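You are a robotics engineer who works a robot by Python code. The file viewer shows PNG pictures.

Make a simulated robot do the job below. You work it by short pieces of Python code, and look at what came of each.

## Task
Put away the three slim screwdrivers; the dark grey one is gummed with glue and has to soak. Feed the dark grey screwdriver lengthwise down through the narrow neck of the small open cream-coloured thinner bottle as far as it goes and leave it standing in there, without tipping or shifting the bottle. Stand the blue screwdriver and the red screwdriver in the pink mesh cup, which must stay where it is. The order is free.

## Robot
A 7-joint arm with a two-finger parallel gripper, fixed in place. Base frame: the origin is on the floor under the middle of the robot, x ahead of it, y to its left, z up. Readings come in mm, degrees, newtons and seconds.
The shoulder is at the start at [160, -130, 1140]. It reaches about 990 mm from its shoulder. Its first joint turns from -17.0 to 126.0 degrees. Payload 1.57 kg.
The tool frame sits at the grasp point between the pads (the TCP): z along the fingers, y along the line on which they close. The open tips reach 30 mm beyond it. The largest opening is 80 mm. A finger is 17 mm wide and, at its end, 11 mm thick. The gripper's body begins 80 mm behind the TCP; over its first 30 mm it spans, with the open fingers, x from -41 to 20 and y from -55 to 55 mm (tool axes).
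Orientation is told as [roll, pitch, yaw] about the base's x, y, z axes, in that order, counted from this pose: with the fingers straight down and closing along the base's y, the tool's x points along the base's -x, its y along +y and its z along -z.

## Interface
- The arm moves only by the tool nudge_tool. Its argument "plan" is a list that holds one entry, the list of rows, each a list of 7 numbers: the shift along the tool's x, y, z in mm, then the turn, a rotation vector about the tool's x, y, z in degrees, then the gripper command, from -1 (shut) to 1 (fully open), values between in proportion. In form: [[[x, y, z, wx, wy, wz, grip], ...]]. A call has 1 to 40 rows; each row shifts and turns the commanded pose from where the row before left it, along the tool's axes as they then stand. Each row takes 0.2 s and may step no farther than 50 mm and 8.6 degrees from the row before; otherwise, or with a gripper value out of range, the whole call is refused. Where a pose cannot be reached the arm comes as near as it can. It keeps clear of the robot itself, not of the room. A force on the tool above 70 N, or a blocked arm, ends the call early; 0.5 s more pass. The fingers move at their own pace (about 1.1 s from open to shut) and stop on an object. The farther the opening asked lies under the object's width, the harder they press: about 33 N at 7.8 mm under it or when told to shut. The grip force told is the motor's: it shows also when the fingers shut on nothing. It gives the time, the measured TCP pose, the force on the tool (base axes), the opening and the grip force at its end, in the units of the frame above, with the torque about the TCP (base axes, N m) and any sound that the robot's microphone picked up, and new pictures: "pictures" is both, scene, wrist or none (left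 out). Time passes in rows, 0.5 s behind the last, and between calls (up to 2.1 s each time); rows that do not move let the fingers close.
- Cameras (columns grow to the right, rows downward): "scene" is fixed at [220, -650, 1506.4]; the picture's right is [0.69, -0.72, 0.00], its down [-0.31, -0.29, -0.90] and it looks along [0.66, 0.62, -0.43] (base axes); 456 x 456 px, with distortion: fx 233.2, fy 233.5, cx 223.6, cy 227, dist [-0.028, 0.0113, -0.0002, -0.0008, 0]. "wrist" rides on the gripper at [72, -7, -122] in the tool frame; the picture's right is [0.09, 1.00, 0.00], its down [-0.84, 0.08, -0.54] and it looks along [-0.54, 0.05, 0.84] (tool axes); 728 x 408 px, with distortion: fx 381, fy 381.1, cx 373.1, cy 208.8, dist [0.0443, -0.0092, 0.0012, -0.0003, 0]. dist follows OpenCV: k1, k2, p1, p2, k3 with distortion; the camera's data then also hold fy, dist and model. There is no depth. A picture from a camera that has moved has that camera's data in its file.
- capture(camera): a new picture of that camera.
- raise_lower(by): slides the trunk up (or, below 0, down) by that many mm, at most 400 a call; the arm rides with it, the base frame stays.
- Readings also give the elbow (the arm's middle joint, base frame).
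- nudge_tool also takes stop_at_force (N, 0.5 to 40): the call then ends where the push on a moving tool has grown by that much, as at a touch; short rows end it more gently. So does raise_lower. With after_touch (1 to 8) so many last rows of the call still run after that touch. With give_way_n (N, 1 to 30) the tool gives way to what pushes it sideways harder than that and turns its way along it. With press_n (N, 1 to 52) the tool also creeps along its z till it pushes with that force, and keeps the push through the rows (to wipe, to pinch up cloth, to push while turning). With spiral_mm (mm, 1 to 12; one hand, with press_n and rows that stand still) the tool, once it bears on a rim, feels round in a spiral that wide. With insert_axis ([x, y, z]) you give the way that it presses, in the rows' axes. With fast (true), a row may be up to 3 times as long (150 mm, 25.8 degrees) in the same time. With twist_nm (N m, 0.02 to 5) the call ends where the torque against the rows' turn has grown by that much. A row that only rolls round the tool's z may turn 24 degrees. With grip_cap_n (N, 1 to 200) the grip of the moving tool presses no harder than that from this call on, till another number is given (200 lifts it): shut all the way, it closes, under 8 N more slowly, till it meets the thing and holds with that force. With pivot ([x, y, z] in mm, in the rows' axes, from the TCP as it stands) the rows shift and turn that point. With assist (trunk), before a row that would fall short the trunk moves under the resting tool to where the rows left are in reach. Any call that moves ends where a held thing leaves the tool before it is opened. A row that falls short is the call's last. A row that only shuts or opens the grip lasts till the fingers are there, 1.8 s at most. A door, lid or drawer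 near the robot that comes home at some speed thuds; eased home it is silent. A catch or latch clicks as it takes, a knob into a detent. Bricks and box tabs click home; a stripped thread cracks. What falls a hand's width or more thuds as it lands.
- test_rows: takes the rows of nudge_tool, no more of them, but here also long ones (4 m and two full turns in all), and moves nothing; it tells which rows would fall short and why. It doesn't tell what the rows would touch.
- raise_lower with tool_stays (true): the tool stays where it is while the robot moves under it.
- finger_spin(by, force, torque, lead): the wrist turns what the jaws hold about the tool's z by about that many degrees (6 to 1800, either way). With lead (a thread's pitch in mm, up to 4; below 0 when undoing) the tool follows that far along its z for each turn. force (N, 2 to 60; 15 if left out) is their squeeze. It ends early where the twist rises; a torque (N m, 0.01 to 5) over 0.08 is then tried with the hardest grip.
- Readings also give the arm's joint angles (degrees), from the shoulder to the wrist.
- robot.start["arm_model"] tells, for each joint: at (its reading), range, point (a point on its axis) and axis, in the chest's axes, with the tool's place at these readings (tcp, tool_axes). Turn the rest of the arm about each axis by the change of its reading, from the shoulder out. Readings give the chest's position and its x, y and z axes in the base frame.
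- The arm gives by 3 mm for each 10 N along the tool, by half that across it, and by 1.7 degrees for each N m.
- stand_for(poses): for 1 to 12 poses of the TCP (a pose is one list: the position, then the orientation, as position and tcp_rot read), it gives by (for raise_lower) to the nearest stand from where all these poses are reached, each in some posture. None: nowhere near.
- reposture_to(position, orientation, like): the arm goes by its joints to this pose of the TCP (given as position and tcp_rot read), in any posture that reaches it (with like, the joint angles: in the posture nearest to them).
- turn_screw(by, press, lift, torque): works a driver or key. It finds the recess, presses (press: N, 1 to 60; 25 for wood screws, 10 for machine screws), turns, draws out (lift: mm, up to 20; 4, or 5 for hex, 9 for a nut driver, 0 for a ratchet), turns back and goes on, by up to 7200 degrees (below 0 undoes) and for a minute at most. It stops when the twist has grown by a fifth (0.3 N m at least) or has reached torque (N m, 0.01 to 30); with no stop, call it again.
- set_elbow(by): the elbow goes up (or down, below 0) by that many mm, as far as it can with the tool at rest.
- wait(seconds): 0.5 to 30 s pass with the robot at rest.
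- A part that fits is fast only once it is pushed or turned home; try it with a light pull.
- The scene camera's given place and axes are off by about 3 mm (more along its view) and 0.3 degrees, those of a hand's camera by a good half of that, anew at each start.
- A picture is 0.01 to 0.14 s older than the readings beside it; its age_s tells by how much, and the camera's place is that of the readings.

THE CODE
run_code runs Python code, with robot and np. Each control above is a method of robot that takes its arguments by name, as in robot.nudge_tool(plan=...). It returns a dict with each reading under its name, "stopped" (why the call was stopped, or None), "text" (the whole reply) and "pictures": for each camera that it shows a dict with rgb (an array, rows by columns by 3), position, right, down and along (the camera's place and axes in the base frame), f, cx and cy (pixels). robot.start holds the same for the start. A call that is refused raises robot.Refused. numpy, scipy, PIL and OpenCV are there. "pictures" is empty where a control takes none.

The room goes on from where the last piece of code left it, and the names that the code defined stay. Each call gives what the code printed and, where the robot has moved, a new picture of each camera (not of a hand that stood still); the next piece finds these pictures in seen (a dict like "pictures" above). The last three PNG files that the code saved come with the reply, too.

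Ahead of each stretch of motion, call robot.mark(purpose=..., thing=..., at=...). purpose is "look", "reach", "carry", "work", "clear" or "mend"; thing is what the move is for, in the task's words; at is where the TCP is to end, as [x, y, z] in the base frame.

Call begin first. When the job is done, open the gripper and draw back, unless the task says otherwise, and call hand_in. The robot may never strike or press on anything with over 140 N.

Request:
begin()

```text
The code runs in /workdir/runs/start0.
time_s: 0.0
position: [434.2, -21.3, 1321.5]
tcp_rot: [0.0, 0.1, 0.0]
force: [-0.1, -0.2, -0.5]
wrist_torque: [-0.02, 0.02, 0.04]
gripper_width: 80.2
grasp_force: 0.0
joint angles: [3.8, -16.0, 19.0, 109.9, 5.2, 85.3, 14.0]
elbow: [88.8, -113.5, 1537.6]
trunk travel left (down, up): [-715.0, 75.0]
chest position: [160.7, 0.4, 1139.8]
chest axes: [[1.0, -0.0002, -0.0003], [0.0002, 1.0, -0.0003], [0.0003, 0.0003, 1.0]]
at 0 s; pictures: scene, wrist
```

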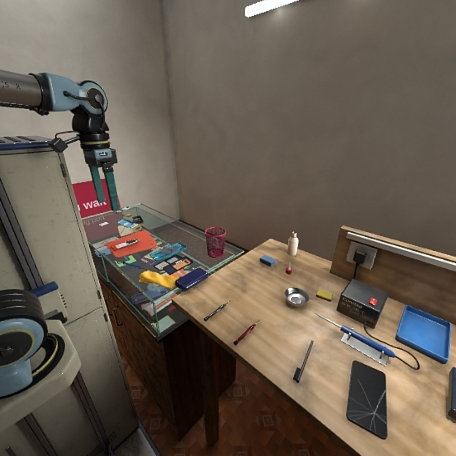

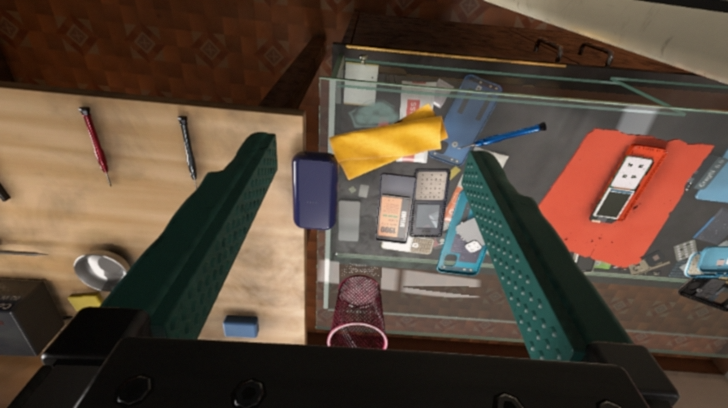

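```python
from PIL import Image
import cv2, json
s=robot.start
print({k:v for k,v in s.items() if k not in('pictures','text')})
for c,p in s['pictures'].items():
    print(c,{k:v for k,v in p.items() if k!='rgb'})
S0=s['pictures']['scene'];W0=s['pictures']['wrist']
def crop(p,box,sc,name):
    im=Image.fromarray(p['rgb'] if isinstance(p,dict) else p).crop(box)
    im=im.resize((int(im.width*sc),int(im.height*sc)),Image.BICUBIC); im.save(name)
crop(S0,(60,180,340,400),4,'a.png')
crop(W0,(0,0,728,408),2,'b.png')
```

```text
{'stopped': None, 'time_s': 0.0, 'position': [434.2, -21.3, 1321.5], 'tcp_rot': [0.0, 0.1, 0.0], 'force': [-0.1, -0.2, -0.5], 'wrist_torque': [-0.02, 0.02, 0.04], 'gripper_width': 80.2, 'grasp_force': 0.0, 'joint angles': [3.8, -16.0, 19.0, 109.9, 5.2, 85.3, 14.0], 'elbow': [88.8, -113.5, 1537.6], 'trunk travel left (down, up)': [-715.0, 75.0], 'chest position': [160.7, 0.4, 1139.8], 'chest axes': [[1.0, -0.0002, -0.0003], [0.0002, 1.0, -0.0003], [0.0003, 0.0003, 1.0]], 'arm_model': {'at': [3.81, -15.98, 18.95, 109.91, 5.15, 85.28, 14.03], 'range': [[-15.0, 124.0], [-18.0, 155.0], [-147.0, 147.0], [2.0, 147.0], [-164.0, 164.0], [-115.0, 115.0], [-172.0, 172.0]], 'point': [[-0.3, -130.3, -99.6], [-0.3, -130.3, 0.4], [-33.5, -128.1, 116.6], [-74.8, -112.8, 397.8], [38.0, -81.0, 427.1], [272.8, -22.3, 407.2], [272.8, -22.2, 337.2]], 'axis': [[0.0003, 0.0003, -1.0], [0.0664, 0.9978, 0.0003], [-0.275, 0.018, 0.9613], [-0.2487, 0.9645, -0.0892], [0.9669, 0.2417, -0.0822], [-0.2425, 0.9701, 0.0003], [0.0001, 0.0003, -1.0]], 'slides': [False, False, False, False, False, False, False], 'tcp': [272.8, -22.2, 182.2], 'tool_axes': [[-1.0, 0.0, -0.0001], [0.0, 1.0, 0.0003], [0.0001, 0.0003, -1.0]]}}
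scene {'position': array([ 220. , -650. , 1506.4]), 'right': array([ 0.6891, -0.7247,  0.    ]), 'down': array([-0.3098, -0.2946, -0.904 ]), 'along': array([ 0.6551,  0.623 , -0.4275]), 'f': 233.2, 'cx': 223.6, 'cy': 227.0, 'fy': 233.5, 'dist': array([-0.028 ,  0.0113, -0.0002, -0.0008,  0.    ]), 'model': 'radial', 'age_s': 0.032}
wrist {'position': array([ 361.4,  -27.6, 1443.2]), 'right': array([-9.090e-02,  9.959e-01,  6.000e-04]), 'down': array([0.8373, 0.0762, 0.5413]), 'along': array([ 0.539 ,  0.0497, -0.8408]), 'f': 381.0, 'cx': 373.1, 'cy': 208.8, 'fy': 381.1, 'dist': array([ 0.0443, -0.0092,  0.0012, -0.0003,  0.    ]), 'model': 'radial', 'age_s': 0.029}
at 0 s; pictures: a.png, b.png
```

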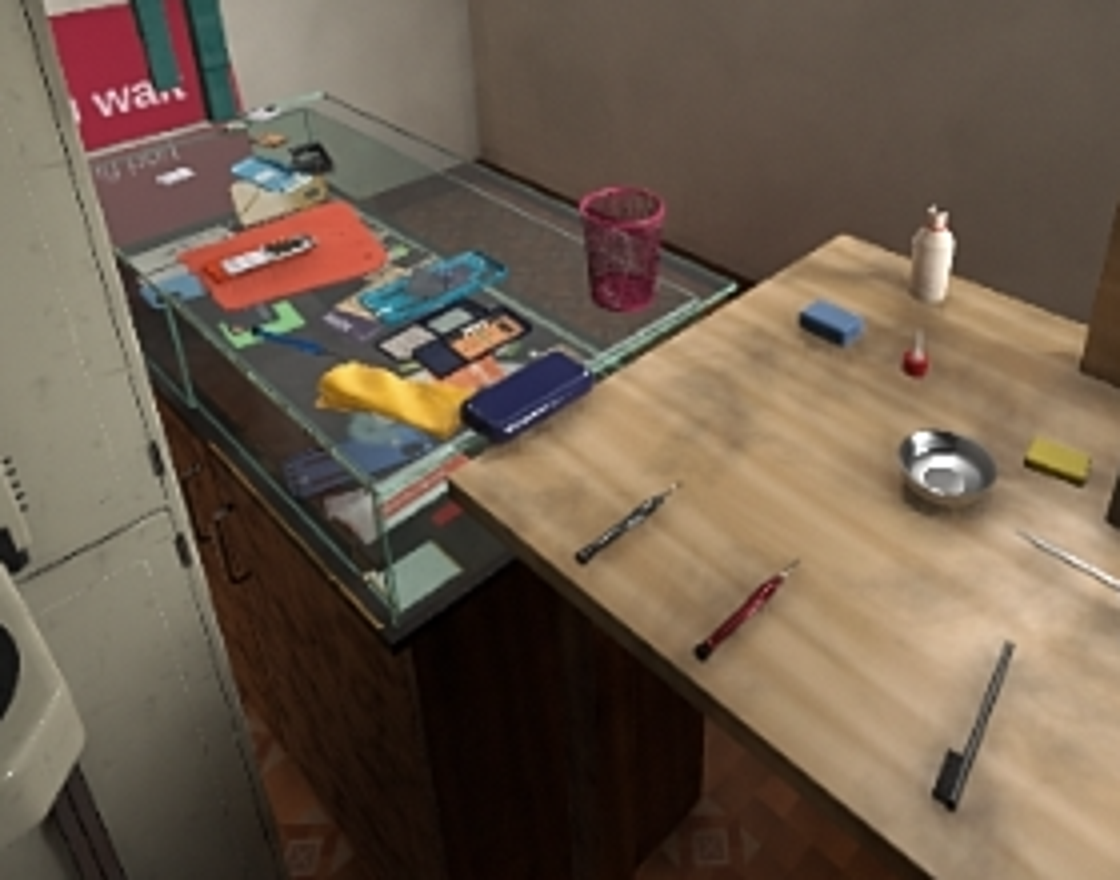

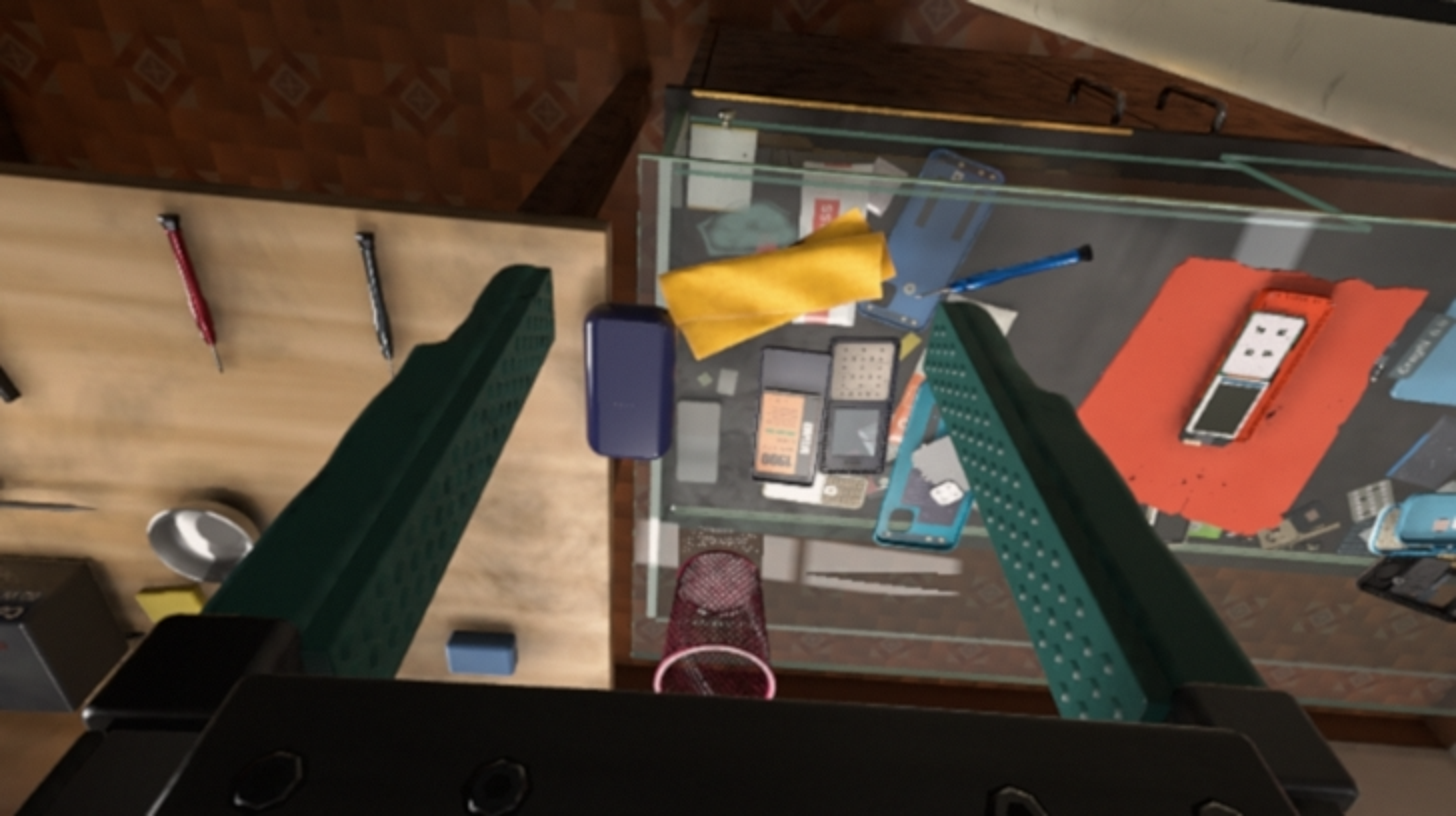

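```python
from scipy.spatial.transform import Rotation as Rot
np.set_printoptions(precision=2,suppress=True)
def Km(p): return np.array([[p['f'],0,p['cx']],[0,p.get('fy',p['f']),p['cy']],[0,0,1.]])
def Rc(p): return np.array([p['right'],p['down'],p['along']],float).T
def ray(p,u,v):
    n=cv2.undistortPoints(np.array([[[u,v]]],float),Km(p),np.array(p['dist'],float))[0,0]
    d=Rc(p)@np.array([n[0],n[1],1]); return np.array(p['position'],float),d/np.linalg.norm(d)
def proj(p,X):
    X=np.atleast_2d(np.array(X,float)); Y=(X-np.array(p['position']))@Rc(p)
    return cv2.projectPoints(Y,np.zeros(3),np.zeros(3),Km(p),np.array(p['dist'],float))[0][:,0]
def onz(p,u,v,z):
    o,d=ray(p,u,v); return o+d*(z-o[2])/d[2]
def tri(*obs):
    A=np.zeros((3,3));b=np.zeros(3);rs=[]
    for p,u,v in obs:
        o,d=ray(p,u,v);M=np.eye(3)-np.outer(d,d);A+=M;b+=M@o;rs.append((o,M))
    X=np.linalg.solve(A,b);return X,np.array([np.linalg.norm(M@(X-o)) for o,M in rs])
def sa(x,y): return (S0,60+(x+.5)/4-.5,180+(y+.5)/4-.5)
def wb(x,y): return (W0,(x+.5)/2-.5,(y+.5)/2-.5)
for n,a,b in [('grey butt',(581,558),(365,235)),('grey tip',(679,484),(393,376)),('grey neck',(661,498),(388,357)),('red butt',(701,655),(168,217)),('red tip',(799,561),(221,372)),('table corner',(449,478),(607,229)),('blue block',(832,316),(482,656)),('blue butt',(254,333),(1090,253)),('cup bottom',(623,294),(719,581)),('cup top',(622,204),(714,685)),('bowl',(947,459),(203,543))]:
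    print(n,*tri(sa(*a),wb(*b)))
crop(S0,(270,220,320,285),14,'a.png')
crop(S0,(190,285,270,355),12,'b.png')
crop(W0,(60,90,230,200),7,'c.png')
```

```text
grey butt [ 552.5  -257.18  959.88] [0.72 0.72]
grey tip [ 659.81 -257.37  958.79] [0.82 0.82]
grey neck [ 640.98 -257.14  959.23] [1.86 1.86]
red butt [ 552.63 -376.74  959.06] [1.15 1.15]
red tip [ 665.3  -376.25  957.87] [1.58 1.58]
table corner [ 538.83 -104.34  948.92] [0.67 0.67]
blue block [ 942.65 -216.37  971.11] [0.39 0.39]
blue butt [522.09 216.15 955.37] [1.66 1.66]
cup bottom [843.53  -7.45 955.59] [1.64 1.64]
cup top [ 842.46   -8.12 1066.86] [0.02 0.02]
bowl [ 811.85 -414.89  982.83] [0.9 0.9]
at 0 s; pictures: a.png, b.png, c.png
```

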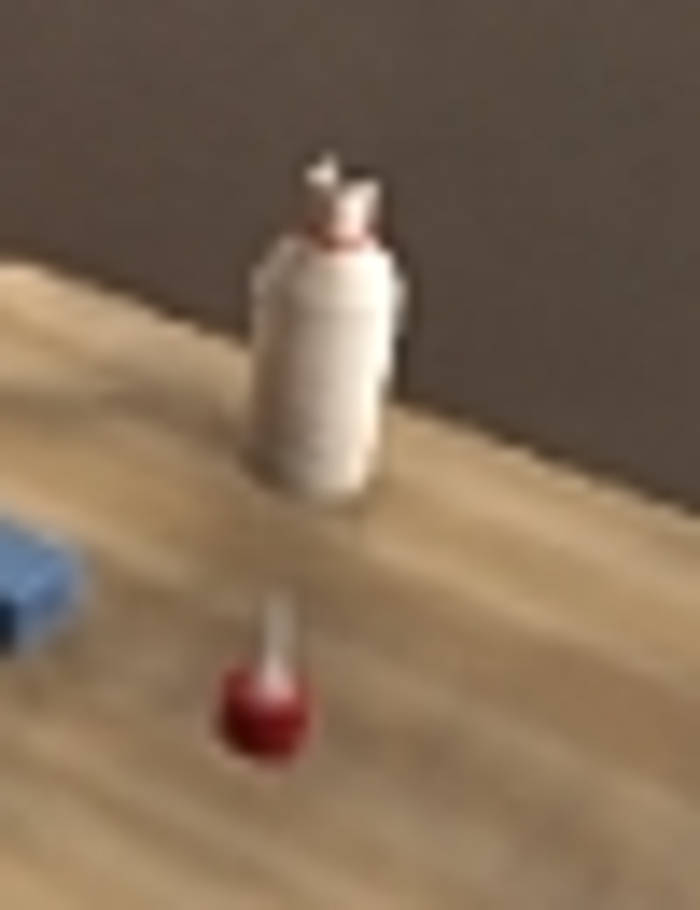

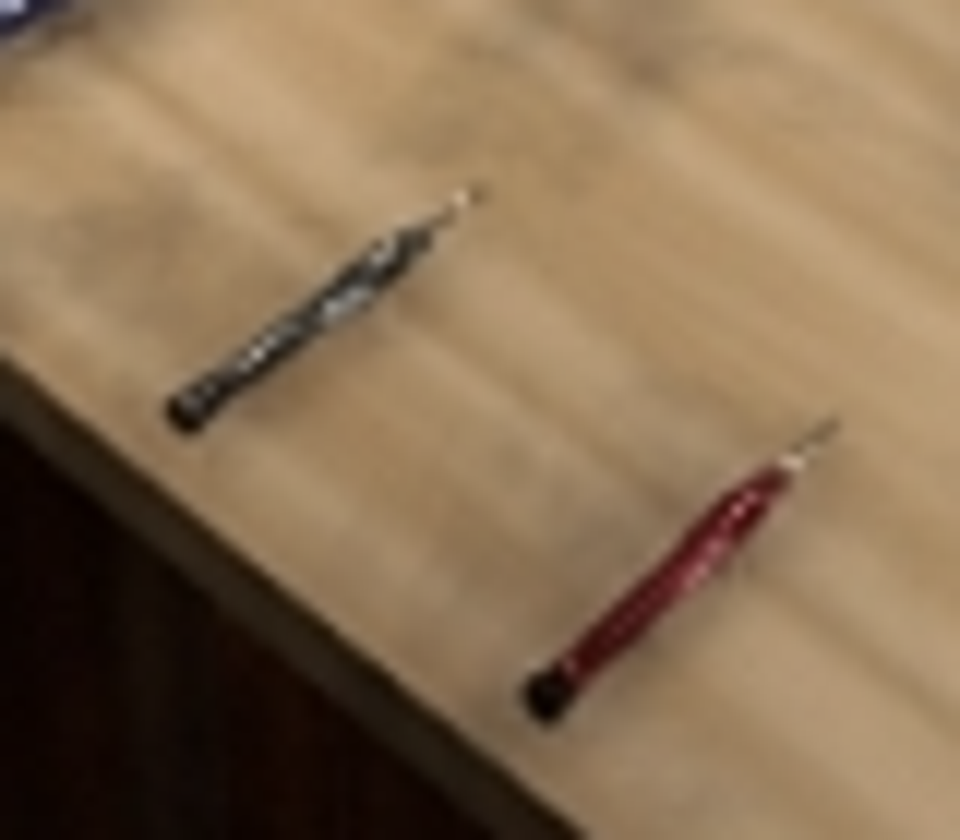

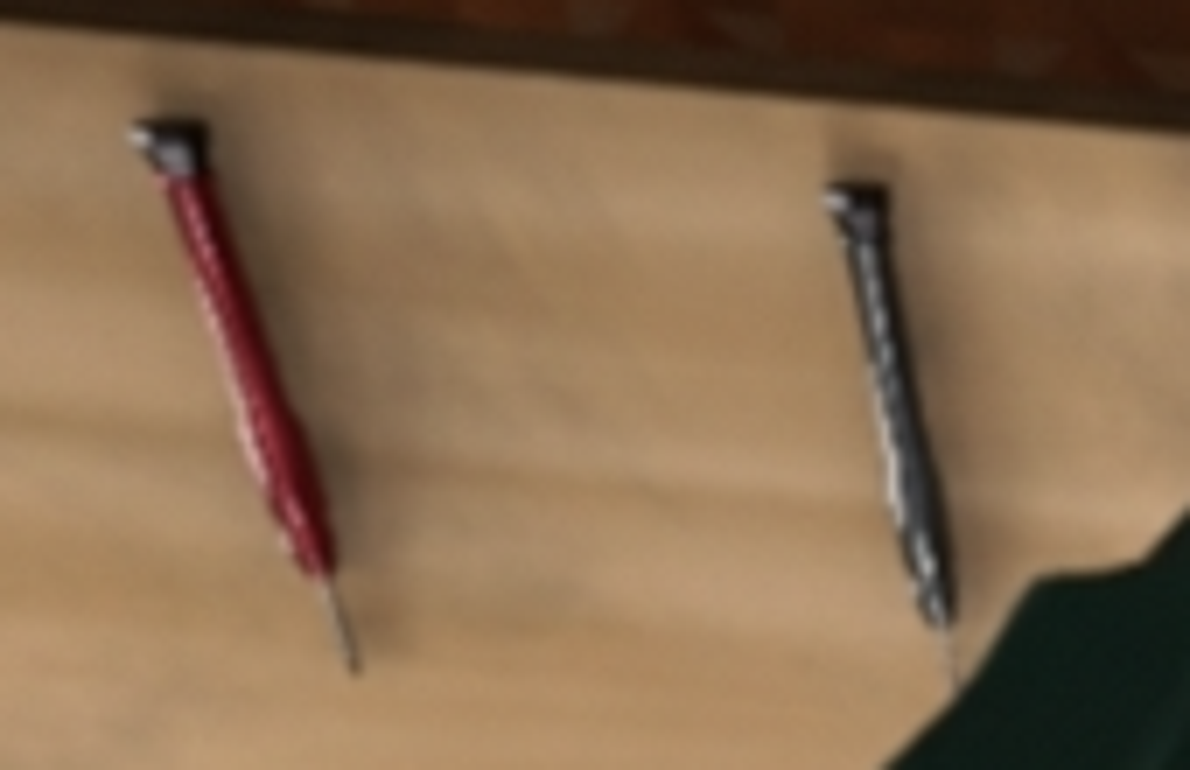

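```python
def cap(cam,n=6):
    ps=[robot.capture(camera=cam)['pictures'][cam] for i in range(n)]
    p=dict(ps[-1]); p['rgb']=np.mean([q['rgb'].astype(float) for q in ps],0).round().astype(np.uint8); 
    p['sd']=np.std([q['rgb'].astype(float) for q in ps],0).mean()
    return p
S1=cap('scene',6);W1=cap('wrist',4)
print(S1['sd'],W1['sd'],W1['position'],W1['along'])
def px(box,sc,x,y): return box[0]+(x+.5)/sc-.5, box[1]+(y+.5)/sc-.5
B=(270,220,320,285)
for z in (950,954):
    b=onz(S1,*px(B,14,313,468),z);print('bottle base',b)
    for nm,(x,y) in dict(top=(345,182),ring=(340,235),sh=(330,285)).items():
        o,d=ray(S1,*px(B,14,x,y)); t=np.dot(b[:2]-o[:2],d[:2])/np.dot(d[:2],d[:2]);print(nm,o+t*d)
    print('cap',onz(S1,*px(B,14,263,742),z))
    print('blue',onz(*wb(1092,252),z+4),onz(*wb(918,297),z+4))
crop(S1,B,14,'a.png')
crop(W1,(420,90,580,190),8,'b.png')
crop(S1,(240,200,456,400),5,'c.png')
```

```text
0.6627009023081338 2.1075796205406183 [ 361.4  -27.6 1443.2] [ 0.54  0.05 -0.84]
bottle base [1086.72 -252.81  950.  ]
top [1085.47 -250.12 1052.93]
ring [1085.81 -250.85 1034.54]
sh [1085.47 -250.11 1016.67]
cap [ 943.94 -315.49  950.  ]
blue [523.47 217.78 954.  ] [565.15 110.16 954.  ]
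bottle base [1080.49 -255.67  954.  ]
top [1079.25 -253.   1056.19]
ring [1079.59 -253.72 1037.94]
sh [1079.24 -252.98 1020.19]
cap [ 938.74 -317.89  954.  ]
blue [522.15 215.77 958.  ] [563.49 109.04 958.  ]
at 0 s; pictures: a.png, b.png, c.png
```

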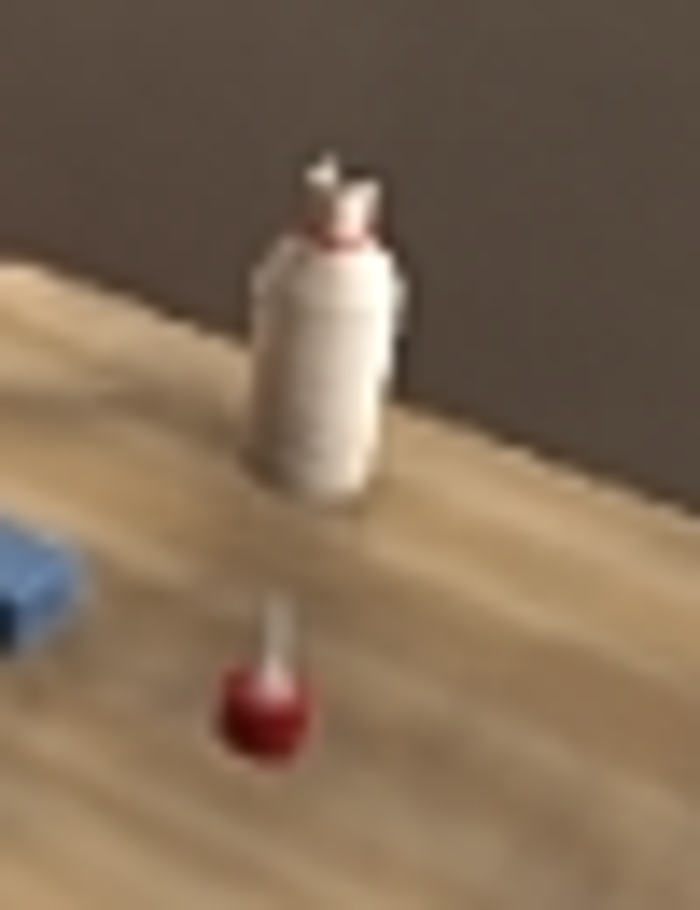

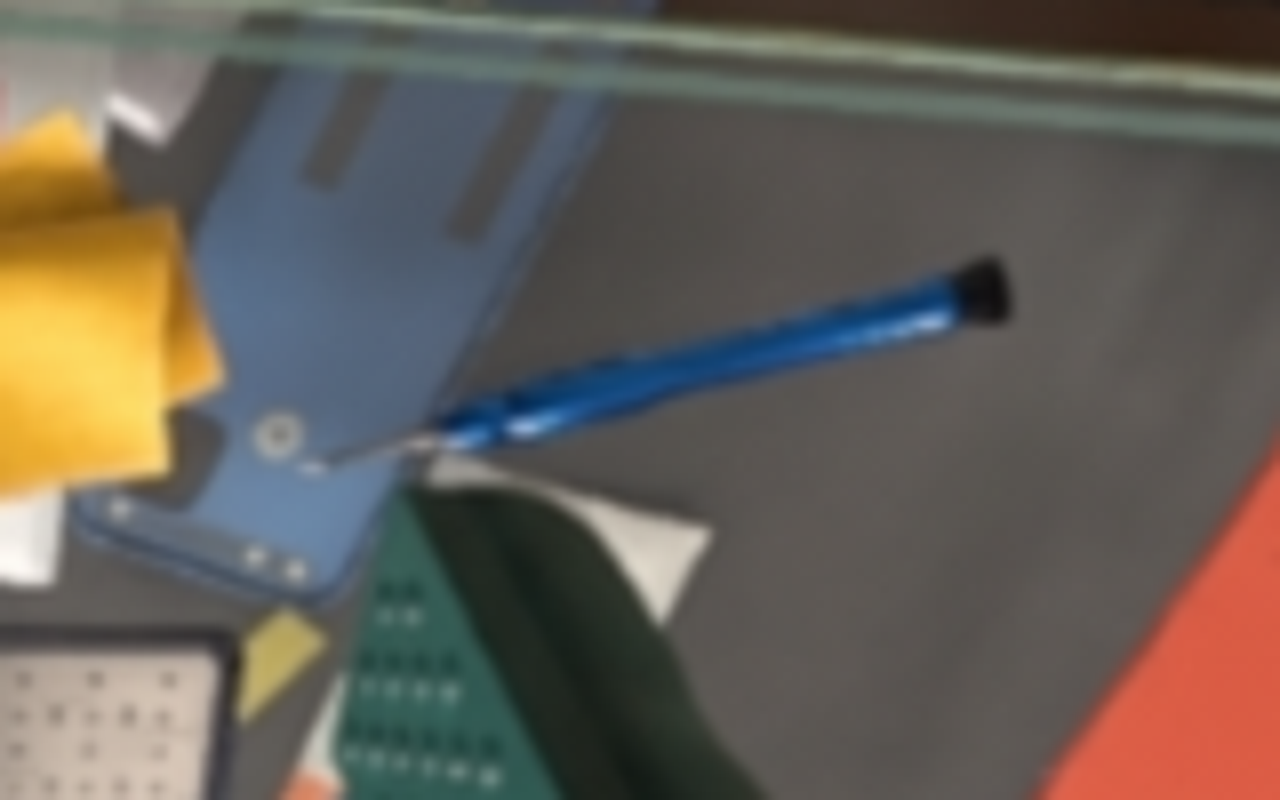

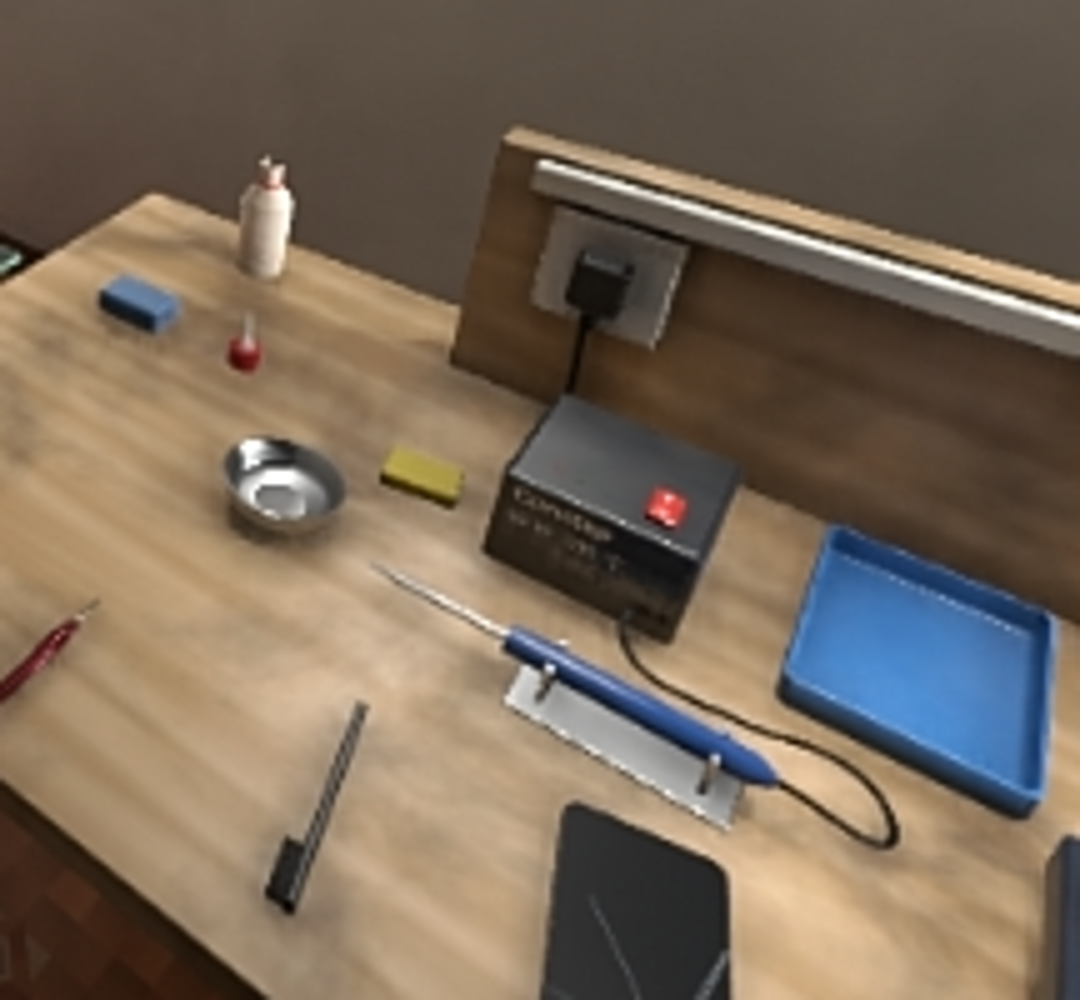

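```python
R0=np.diag([-1.,1,-1])
def Rof(rpy): return Rot.from_euler('xyz',rpy,degrees=True).as_matrix()@R0
def rpy(R): return Rot.from_matrix(R@R0.T).as_euler('xyz',degrees=True)
P=np.array(s['position']);R=Rof(s['tcp_rot'])
camT=dict(W0);camT['position']=R.T@(W0['position']-P)
for k in('right','down','along'):camT[k]=R.T@W0[k]
print({k:np.round(camT[k],4).tolist() for k in('position','right','down','along')})
def ony(p,u,v,y):
    o,d=ray(p,u,v); return o+d*(y-o[1])/d[1]
for (x,y,yy) in [(550,269,-40),(554,338,-40),(397,678,-40),(330,668,-40),(940,302,40),(924,368,40),(1060,717,40),(1145,717,40)]:
    print((x,y),ony(camT,*wb(x,y)[1:],yy))
# cabinet edge
def az(p,u,v):
    o,d=ray(p,u,v);return o[:2],d[:2]/np.linalg.norm(d[:2])
for a_,b_ in [((S0,64,160),(W0,727,81)),((S0,120,360),(W0,520,12))]:
    o1,d1=az(*a_);o2,d2=az(*b_);t=np.linalg.solve(np.c_[d1,-d2],o2-o1);print('cab edge',o1+t[0]*d1)
for q in [(640,157),(1440,228),(630,655),(1440,712)]: print('glass',onz(*wb(*q),951))
for q in [(655,685),(775,685),(714,648)]: print('cup rim',onz(*wb(*q),1067))
for q in [(678,581),(760,581),(719,551)]: print('cup base',onz(*wb(*q),953))
am=s['arm_model']
def FK(q,chest=np.array(s['chest position'])):
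    T=np.eye(4);pts=[]
    for i in range(7):
        a=np.array(am['axis'][i]);a/=np.linalg.norm(a);p=np.array(am['point'][i])
        pts.append(T[:3,:3]@p+T[:3,3]+chest)
        Ri=Rot.from_rotvec(a*np.radians(q[i]-am['at'][i])).as_matrix()
        Ti=np.eye(4);Ti[:3,:3]=Ri;Ti[:3,3]=p-Ri@p;T=T@Ti
    return T[:3,:3]@np.array(am['tcp'])+T[:3,3]+chest,T[:3,:3]@np.array(am['tool_axes']).T,np.array(pts)
def Rz(a): return Rot.from_euler('z',a,degrees=True).as_matrix()
def Rgrasp(yaw,a):
    a=np.radians(a);z=np.array([np.sin(a),0,-np.cos(a)]);x=np.array([-np.cos(a),0,-np.sin(a)])
    return Rz(yaw)@np.c_[x,np.cross(z,x),z]
def Rins(yaw,a):
    a=np.radians(a);z=np.array([np.cos(a),0,-np.sin(a)]);x=np.array([np.sin(a),0,np.cos(a)])
    return Rz(yaw)@np.c_[x,np.cross(z,x),z]
def pose(Pg,R): return [*(np.array(Pg)-R@np.array([3,0,27.])).tolist(),*rpy(R).tolist()]
for a in (20,25,30,35):
  for yaw in (-35,-20,-7,10,20):
    r=robot.stand_for(poses=[pose([1083,-252,1160],Rins(yaw,a)),pose([1083,-252,1068],Rins(yaw,a))])
    print(a,yaw,r['text'][:150])
```

```text
{'position': [73.0123, -6.3, -121.5728], 'right': [0.0909, 0.9959, -0.0004], 'down': [-0.8364, 0.0762, -0.5428], 'along': [-0.5405, 0.0497, 0.8399]}
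(550, 269) [ 11.93 -40.    22.56]
(554, 338) [ -3.57 -40.    22.82]
(397, 678) [ -4.44 -40.   -62.5 ]
(330, 668) [ 10.27 -40.   -72.95]
(940, 302) [10.67 40.   25.68]
(924, 368) [-4.92 40.   25.32]
(1060, 717) [ -6.22  40.   -61.21]
(1145, 717) [  9.09  40.   -72.15]
cab edge [390.81 119.73]
cab edge [467.9  503.72]
glass [489.15 -82.79 951.  ]
glass [490.54 433.98 951.  ]
glass [954.2  -84.84 951.  ]
glass [955.07 708.46 951.  ]
cup rim [ 846.13  -52.28 1067.  ]
cup rim [ 838.2    37.56 1067.  ]
cup rim [ 801.8   -10.93 1067.  ]
cup base [851.61 -43.53 953.  ]
cup base [845.15  28.69 953.  ]
cup base [813.1   -9.98 953.  ]
20 -35 by: None
20 -20 by: 0.0
20 -7 by: 0.0
20 10 by: 0.0
20 20 by: None
25 -35 by: None
25 -20 by: 0.0
25 -7 by: 0.0
25 10 by: None
25 20 by: None
30 -35 by: None
30 -20 by: None
30 -7 by: 0.0
30 10 by: None
30 20 by: None
35 -35 by: None
35 -20 by: None
35 -7 by: None
35 10 by: None
35 20 by: None
at 0 s; pictures: scene, wrist
```

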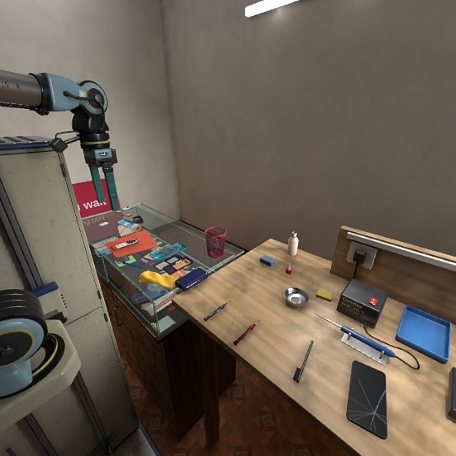

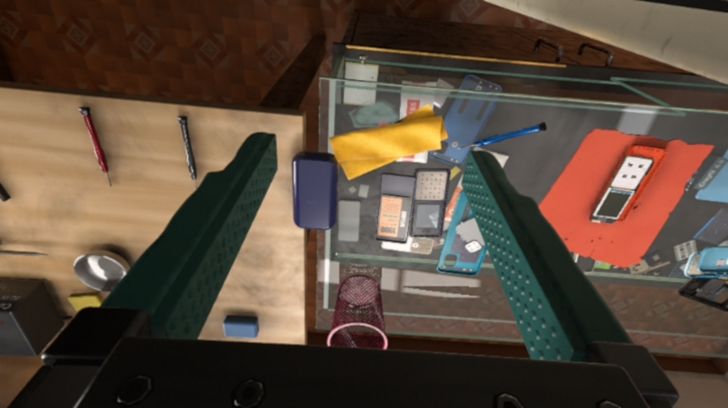

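```python
crop(S1,(0,50,200,456),3,'a.png')
g=(255*(W1['rgb']/255.)**0.6).astype(np.uint8)
crop(g,(420,0,728,140),4,'b.png')
crop(S1,(30,60,140,220),7,'c.png')
for q in [(484,0),(600,41),(727,82)]:
    o,d=ray(W0,*q);print(q,np.degrees(np.arctan2(d[1],d[0])),d)
```

```text
(484, 0) 78.47763024344766 [ 0.05  0.25 -0.97]
(600, 41) 78.32269601113408 [ 0.1   0.48 -0.87]
(727, 82) 78.58576669989955 [ 0.13  0.67 -0.73]
at 0 s; pictures: a.png, b.png, c.png
```

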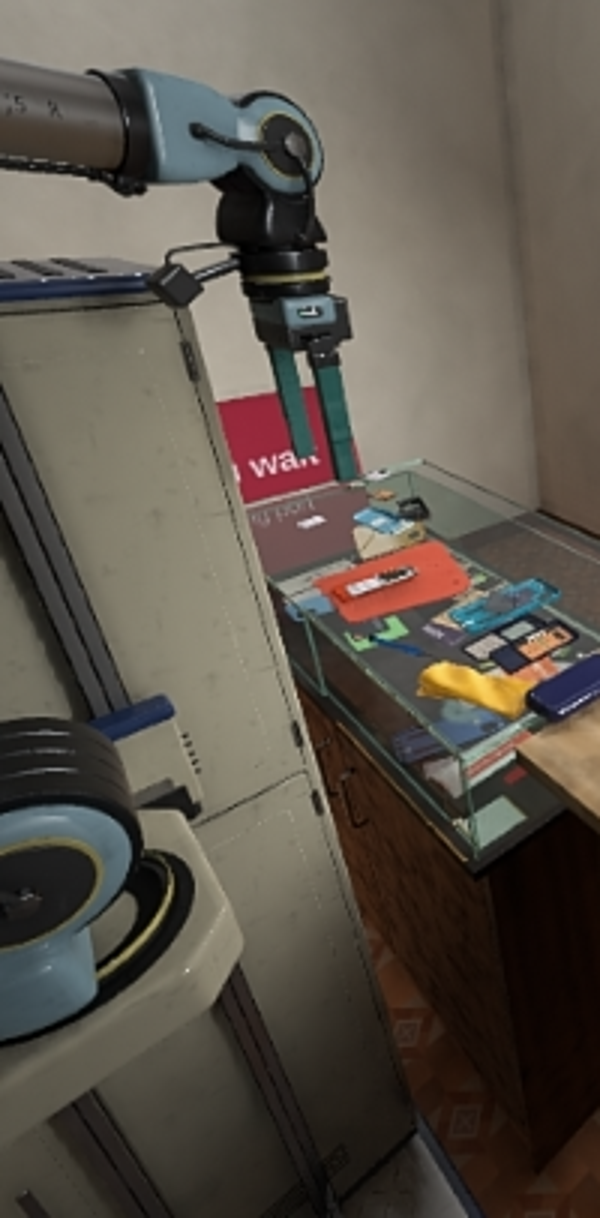

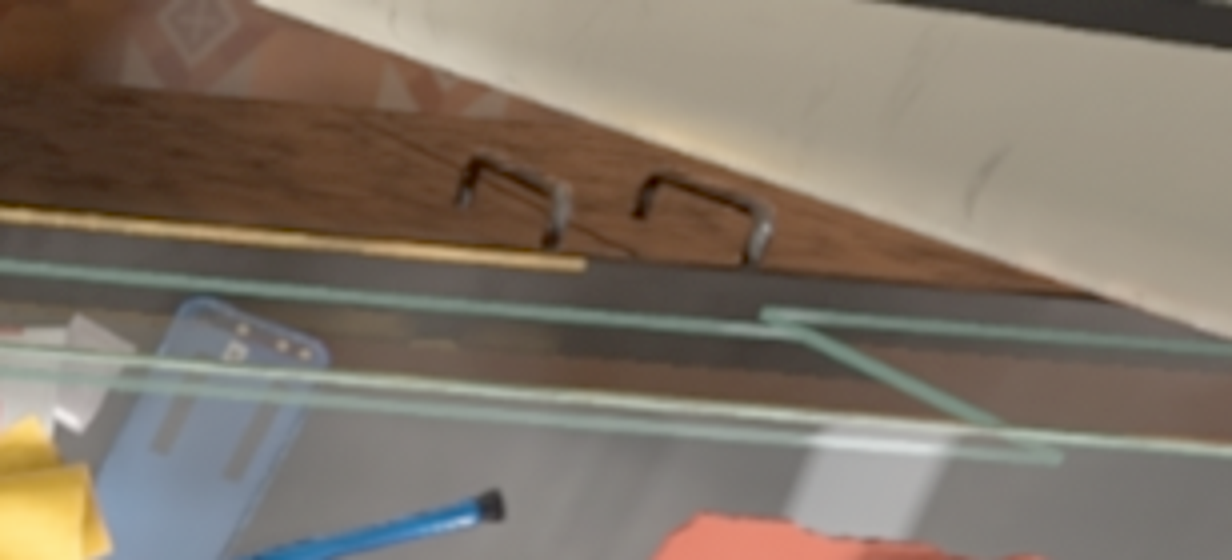

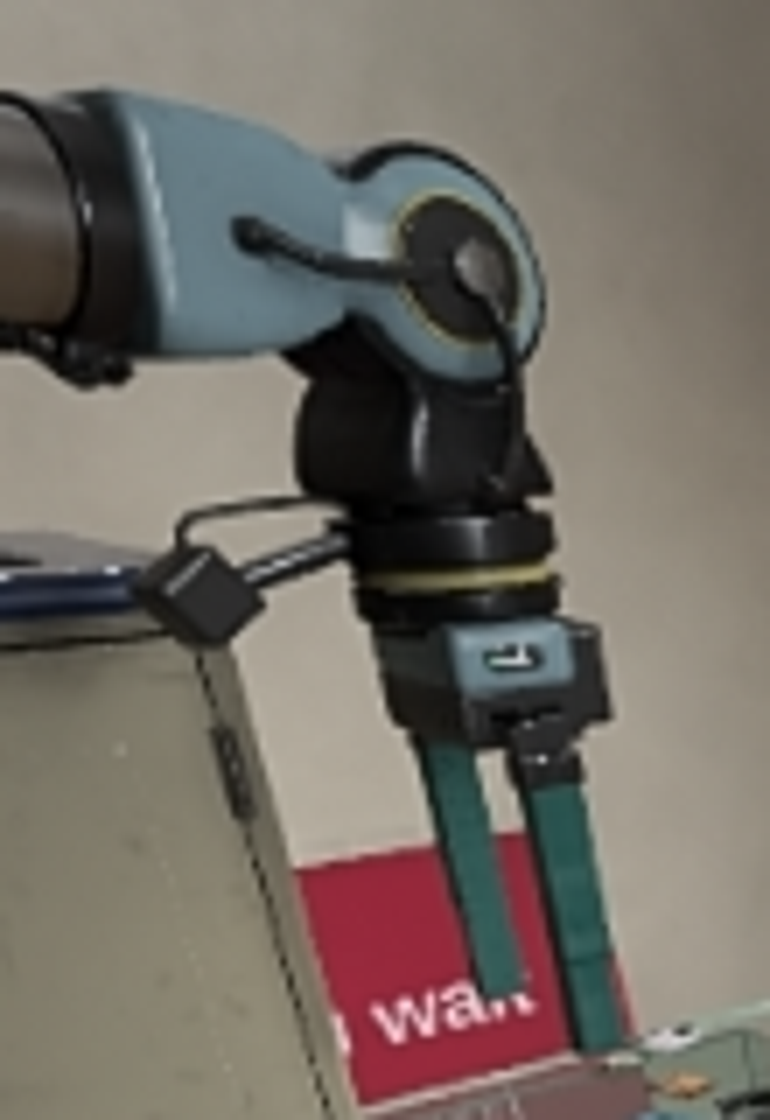

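```python
from scipy.interpolate import CubicSpline, PchipInterpolator
from scipy.spatial.transform import Slerp, RotationSpline
def g_of(w): return float(np.clip(w/40-1,-1,1))
def rows_from(poses,P0,R0_):
    rows=[];P,R=np.array(P0,float),R0_
    for (Pn,Rn,g) in poses:
        rows.append([*(R.T@(np.array(Pn)-P)).tolist(),*Rot.from_matrix(R.T@Rn).as_rotvec(degrees=True).tolist(),float(g)]);P,R=np.array(Pn,float),Rn
    return rows
cur=dict(P=np.array(s['position']),R=Rof(s['tcp_rot']),g=1.0,q=s['joint angles'])
def test(poses):
    r=robot.test_rows(plan=[rows_from(poses,cur['P'],cur['R'])]);return r
G=np.array([530,197,955.])
for yaw,a in [(-69,0),(-69,10),(-69,20),(111,0)]:
    Rg=Rgrasp(yaw,a);Pg=G-Rg@np.array([0,0,26.])
    r=test([([520,90,1200],Rgrasp(yaw/2,a/2),0),(Pg+[0,0,70],Rg,0),(Pg,Rg,0)])
    print(yaw,a,{k:v for k,v in r.items() if k!='pictures'})
```

```text
-69 0 {'stopped': None, 'text': "would fall short: row 1, 2, 3 (row 1: the arm would meet the robot's body; short by 132.0 mm and 25.0 degrees; another posture of the arm reaches the last pose; with assist the robot looks for a place from which the rows are in reach)", 'would fall short': "row 1, 2, 3 (row 1: the arm would meet the robot's body; short by 132.0 mm and 25.0 degrees; another posture of the arm reaches the last pose; with assist the robot looks for a place from which the rows are in reach)"}
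-69 10 {'stopped': None, 'text': "would fall short: row 1, 2, 3 (row 1: the arm would meet the robot's body; short by 133.0 mm and 25.0 degrees; another posture of the arm reaches the last pose; with assist the robot looks for a place from which the rows are in reach)", 'would fall short': "row 1, 2, 3 (row 1: the arm would meet the robot's body; short by 133.0 mm and 25.0 degrees; another posture of the arm reaches the last pose; with assist the robot looks for a place from which the rows are in reach)"}
-69 20 {'stopped': None, 'text': "would fall short: row 1, 2, 3 (row 1: the arm would meet the robot's body; short by 135.0 mm and 26.0 degrees; another posture of the arm reaches the last pose; with assist the robot looks for a place from which the rows are in reach)", 'would fall short': "row 1, 2, 3 (row 1: the arm would meet the robot's body; short by 135.0 mm and 26.0 degrees; another posture of the arm reaches the last pose; with assist the robot looks for a place from which the rows are in reach)"}
111 0 {'stopped': None, 'text': 'every row is in reach', 'every row is in reach': ''}
at 0 s; pictures: scene, wrist
```

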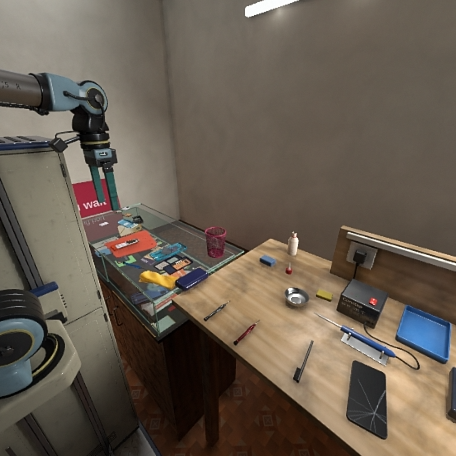

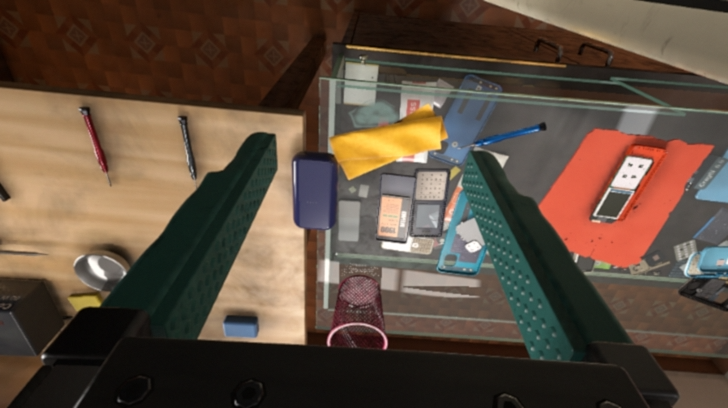

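```python
from scipy.optimize import least_squares
lo,hi=np.array(am['range']).T
def IK(P,R,q0,chest=np.array(s['chest position'])):
    q0=np.clip(np.array(q0,float),lo+.01,hi-.01)
    def f(q):
        p,r,_=FK(q,chest);return np.r_[p-P,3*Rot.from_matrix(r@R.T).as_rotvec(degrees=True),0.03*(q-q0)]
    r=least_squares(f,q0,bounds=(lo,hi));return r.x,np.linalg.norm(r.fun[:6])
def Rx(a): return Rot.from_euler('x',a,degrees=True).as_matrix()
def Ry(a): return Rot.from_euler('y',a,degrees=True).as_matrix()
# tool pointing: azimuth, tilt from straight down, roll about its own z
def Razr(az,tilt,roll): return Rgrasp(az,tilt)@Rz(roll)
print(np.allclose(Razr(10,65,180),Rins(10,25)))
TIP=np.array([2,0,26.])
def tp(G,R): return np.array(G,float)-R@TIP
for a in (15,20,25):
 for sg in (1,-1):
  for azb in (-22,-15,-7,0,6):
    Rg=Rgrasp(0,a);ps=[(tp([570,-257,1050],Rg),Rg,0),(tp([570,-257,957],Rg),Rg,0),(tp([580,-257,1050],Rg),Rg,0)]
    for t in np.linspace(0,1,11)[1:]:
        R=Razr(azb*t,a+(90-2*a)*t,sg*180*t);ps.append((tp(np.array([580,-257,1050])*(1-t)+t*np.array([1083,-252,1160])+[0,0,60*np.sin(np.pi*t)],R),R,0))
    ps.append((tp([1083,-252,1066],R),R,0))
    print(a,sg,azb,test(ps)['text'][:170])
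```

```text
True
15 1 -22 every row is in reach
15 1 -15 every row is in reach
15 1 -7 every row is in reach
15 1 0 every row is in reach
15 1 6 every row is in reach
15 -1 -22 every row is in reach
15 -1 -15 every row is in reach
15 -1 -7 every row is in reach
15 -1 0 every row is in reach
15 -1 6 every row is in reach
20 1 -22 would fall short: row 13 (row 13: joint 1, 7 at its end (1 is at the shoulder); short by 8.0 mm and 3.0 degrees; another posture of the arm reaches the last pose; with as
20 1 -15 every row is in reach
20 1 -7 every row is in reach
20 1 0 every row is in reach
20 1 6 every row is in reach
20 -1 -22 would fall short: row 14 (row 14: joint 1 at its end (1 is at the shoulder); short by 31.0 mm and 0.0 degrees; another posture of the arm reaches the last pose; with assi
20 -1 -15 every row is in reach
20 -1 -7 every row is in reach
20 -1 0 every row is in reach
20 -1 6 every row is in reach
25 1 -22 every row is in reach
25 1 -15 every row is in reach
25 1 -7 every row is in reach
25 1 0 every row is in reach
25 1 6 every row is in reach
25 -1 -22 every row is in reach
25 -1 -15 every row is in reach
25 -1 -7 every row is in reach
25 -1 0 every row is in reach
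25 -1 6 every row is in reach
at 0 s; pictures: scene, wrist
```

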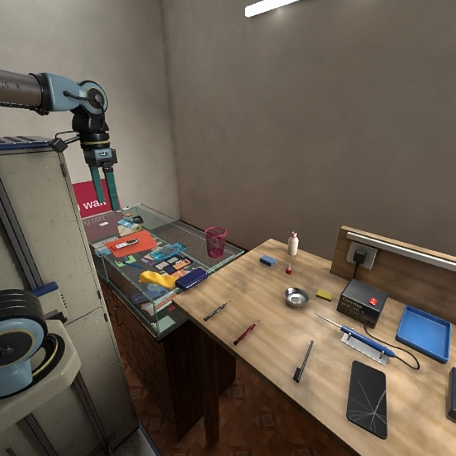

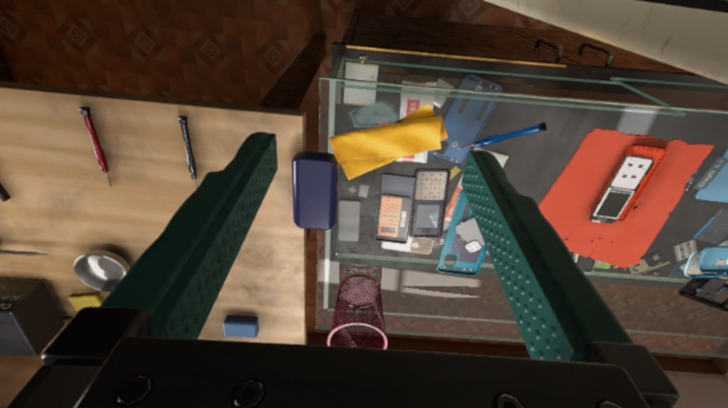

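```python
CUP=np.array([843,-8,1067.])
def dirv(az): return np.array([np.cos(np.radians(az)),np.sin(np.radians(az)),0])
for a in (0,10):
  for azc in (20,40,60):
    Rg=Rgrasp(111,-a)
    ps=[([520,90,1200],Rgrasp(55,-a/2),0),(tp(G+[0,0,70],Rg),Rg,0),(tp(G,Rg),Rg,0),(tp(G+[15,-5,90],Rg),Rg,0)]
    for t in np.linspace(0,1,6)[1:]:
        R=Rgrasp(111+(azc-111)*t,-a+(70+a)*t);ps.append((tp((G+[15,-5,90])*(1-t)+t*(CUP+[0,0,115])+[0,0,50*np.sin(np.pi*t)],R),R,0))
    ps.append((tp(CUP+[0,0,-20],R),R,0))
    ps.append((tp(CUP+[-60,-50,60],R),R,0))
    Rr=Rgrasp(0,20);ps.append((tp([570,-377,1030],Rr),Rr,0));ps.append((tp([570,-377,957],Rr),Rr,0));ps.append((tp([580,-370,1050],Rr),Rr,0))
    print(a,azc,test(ps)['text'][:200])
    if azc==40:
      for sg,azr in ((1,-40),(1,0),(1,50),(-1,-40),(-1,0),(-1,50)):
        p2=list(ps)
        for t in np.linspace(0,1,11)[1:]:
            R=Razr(azr*t,20+40*t,sg*180*t);p2.append((tp(np.array([580,-370,1050])*(1-t)+t*(CUP+[0,0,115])+[0,0,60*np.sin(np.pi*t)],R),R,0))
        p2.append((tp(CUP+[0,0,-20],R),R,0))
        print('   red',sg,azr,round(np.degrees(Rot.from_matrix(R@Rr.T).magnitude())),test(p2)['text'][:200])
```

```text
0 20 every row is in reach
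0 40 every row is in reach
   red 1 -40 150 would fall short: row 20, 21, 22, 23, 24, 25 (row 20: joint 1, 7 at its end (1 is at the shoulder); short by 5.0 mm and 2.0 degrees; another posture of the arm reaches the last pose; with assist the r
   red 1 0 180 would fall short: row 22, 23, 24 (row 22: joint 1, 7 at its end (1 is at the shoulder); short by 6.0 mm and 2.0 degrees; another posture of the arm reaches the last pose; with assist the robot looks f
   red 1 50 142 every row is in reach
   red -1 -40 150 every row is in reach
   red -1 0 180 every row is in reach
   red -1 50 142 would fall short: row 24, 25 (row 24: joint 7 at its end (1 is at the shoulder); short by 12.0 mm and 6.0 degrees; another posture of the arm reaches the last pose; with assist the robot looks for a p
0 60 every row is in reach
10 20 every row is in reach
10 40 every row is in reach
   red 1 -40 150 would fall short: row 20, 21, 22, 23, 24, 25 (row 20: joint 1, 7 at its end (1 is at the shoulder); short by 5.0 mm and 2.0 degrees; another posture of the arm reaches the last pose; with assist the r
   red 1 0 180 would fall short: row 22, 23, 24 (row 22: joint 1, 7 at its end (1 is at the shoulder); short by 6.0 mm and 2.0 degrees; another posture of the arm reaches the last pose; with assist the robot looks f
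   red 1 50 142 every row is in reach
   red -1 -40 150 every row is in reach
   red -1 0 180 every row is in reach
   red -1 50 142 would fall short: row 24, 25 (row 24: joint 7 at its end (1 is at the shoulder); short by 12.0 mm and 6.0 degrees; another posture of the arm reaches the last pose; with assist the robot looks for a p
10 60 every row is in reach
at 0 s; pictures: scene, wrist
```

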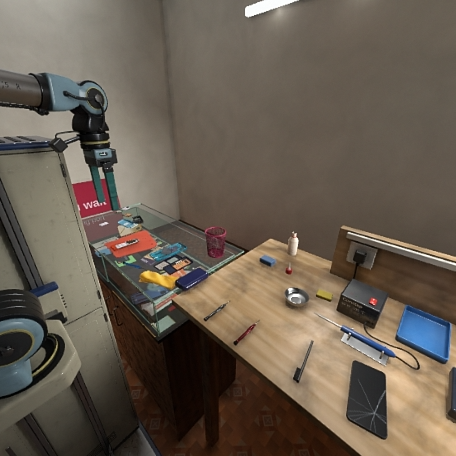

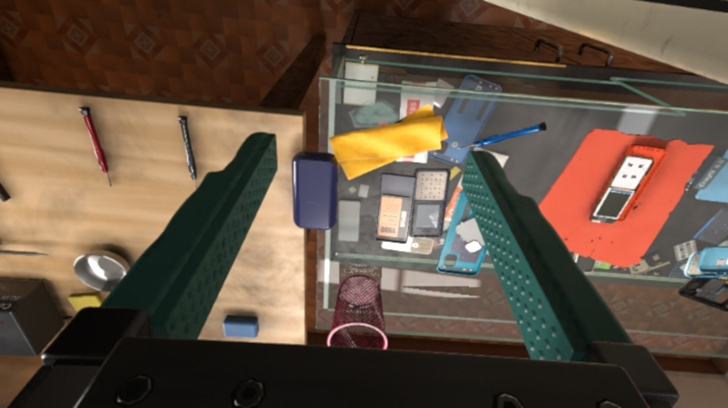

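```python
def smooth(wps,vmax=38.,wmax=7.5,ease=2.0,start=None):
    st=start or (cur['P'],cur['R'],cur['g'])
    W=[st]+list(wps)
    Ps=np.array([w[0] for w in W],float);Rs=Rot.from_matrix(np.array([w[1] for w in W]));gs=[w[2] for w in W]
    c=np.hypot(np.linalg.norm(np.diff(Ps,axis=0),axis=1)/vmax,np.degrees((Rs[:-1].inv()*Rs[1:]).magnitude())/wmax)
    u=np.r_[0,np.cumsum(np.maximum(c,1e-3))]
    fp=PchipInterpolator(u,Ps);fg=PchipInterpolator(u,gs)
    Q=Rs.as_quat()
    for i in range(1,len(Q)):
        if Q[i]@Q[i-1]<0:Q[i]*=-1
    fq=PchipInterpolator(u,Q);fr=(lambda x:Rot.from_quat(fq(x))) if len(W)>2 else Slerp(u,Rs)
    uu=np.linspace(0,u[-1],1500);pp=fp(uu);rr=fr(uu)
    ds=np.maximum(np.linalg.norm(np.diff(pp,axis=0),axis=1)/vmax,np.degrees((rr[:-1].inv()*rr[1:]).magnitude())/wmax)
    S=np.r_[0,np.cumsum(ds+1e-9)]
    n=1
    while True:
        k=np.arange(n);v=np.minimum(1,np.minimum((k+.7)/(ease+.7),(n-1-k+.7)/(ease+.7)))
        if v.sum()>=S[-1]:break
        n+=1
    ui=np.clip(np.interp(np.cumsum(v)/v.sum()*S[-1],S,uu),0,u[-1])
    return [(fp(x),fr(x).as_matrix(),float(np.clip(fg(x),-1,1))) for x in ui]
LOG=[]
def upd(r,g=None):
    cur['P']=np.array(r['position'],float);cur['R']=Rof(r['tcp_rot']);cur['q']=r['joint angles']
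    if g is not None:cur['g']=g
    LOG.append(r)
def go(poses,check=True,**kw):
    rows=rows_from(poses,cur['P'],cur['R'])
    if check:
        t=robot.test_rows(plan=[rows])['text']
        if 'every row' not in t: print('NOT RUN',len(rows),t);return None
    r=robot.nudge_tool(plan=[rows],**kw);upd(r,poses[-1][2])
    print(len(rows),'rows; aim',poses[-1][0],rpy(poses[-1][1]));print(r['text'],'| stopped',r['stopped']);return r
Rg=Rgrasp(111,-10)
robot.mark(purpose='reach',thing='blue screwdriver',at=tp(G,Rg).tolist())
r=go(smooth([([525,90,1200],Rgrasp(60,-5),0.3),(tp(G+[0,0,60],Rg),Rg,g_of(32))]))
```

```text
18 rows; aim [ 527.68  203.05 1040.26] [  0.  10. 111.]
time_s: 4.8
position: [526.6, 203.7, 1040.9]
tcp_rot: [0.1, 9.9, 111.1]
force: [-0.2, -0.1, 0.9]
wrist_torque: [0.0, 0.01, -0.03]
gripper_width: 31.2
grasp_force: 0.0
joint angles: [-5.8, 40.8, 57.1, 105.2, -46.1, 65.9, -28.2]
elbow: [433.9, -71.0, 1432.4]
joints allow a turn about the tool's z of: [200.0, -160.0]
trunk travel left (down, up): [-715.0, 75.0]
chest position: [161.0, 0.7, 1139.8]
chest axes: [[1.0, 0.0, -0.0005], [0.0, 1.0, -0.0005], [0.0005, 0.0005, 1.0]] | stopped None
at 5 s; pictures: scene, wrist
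```

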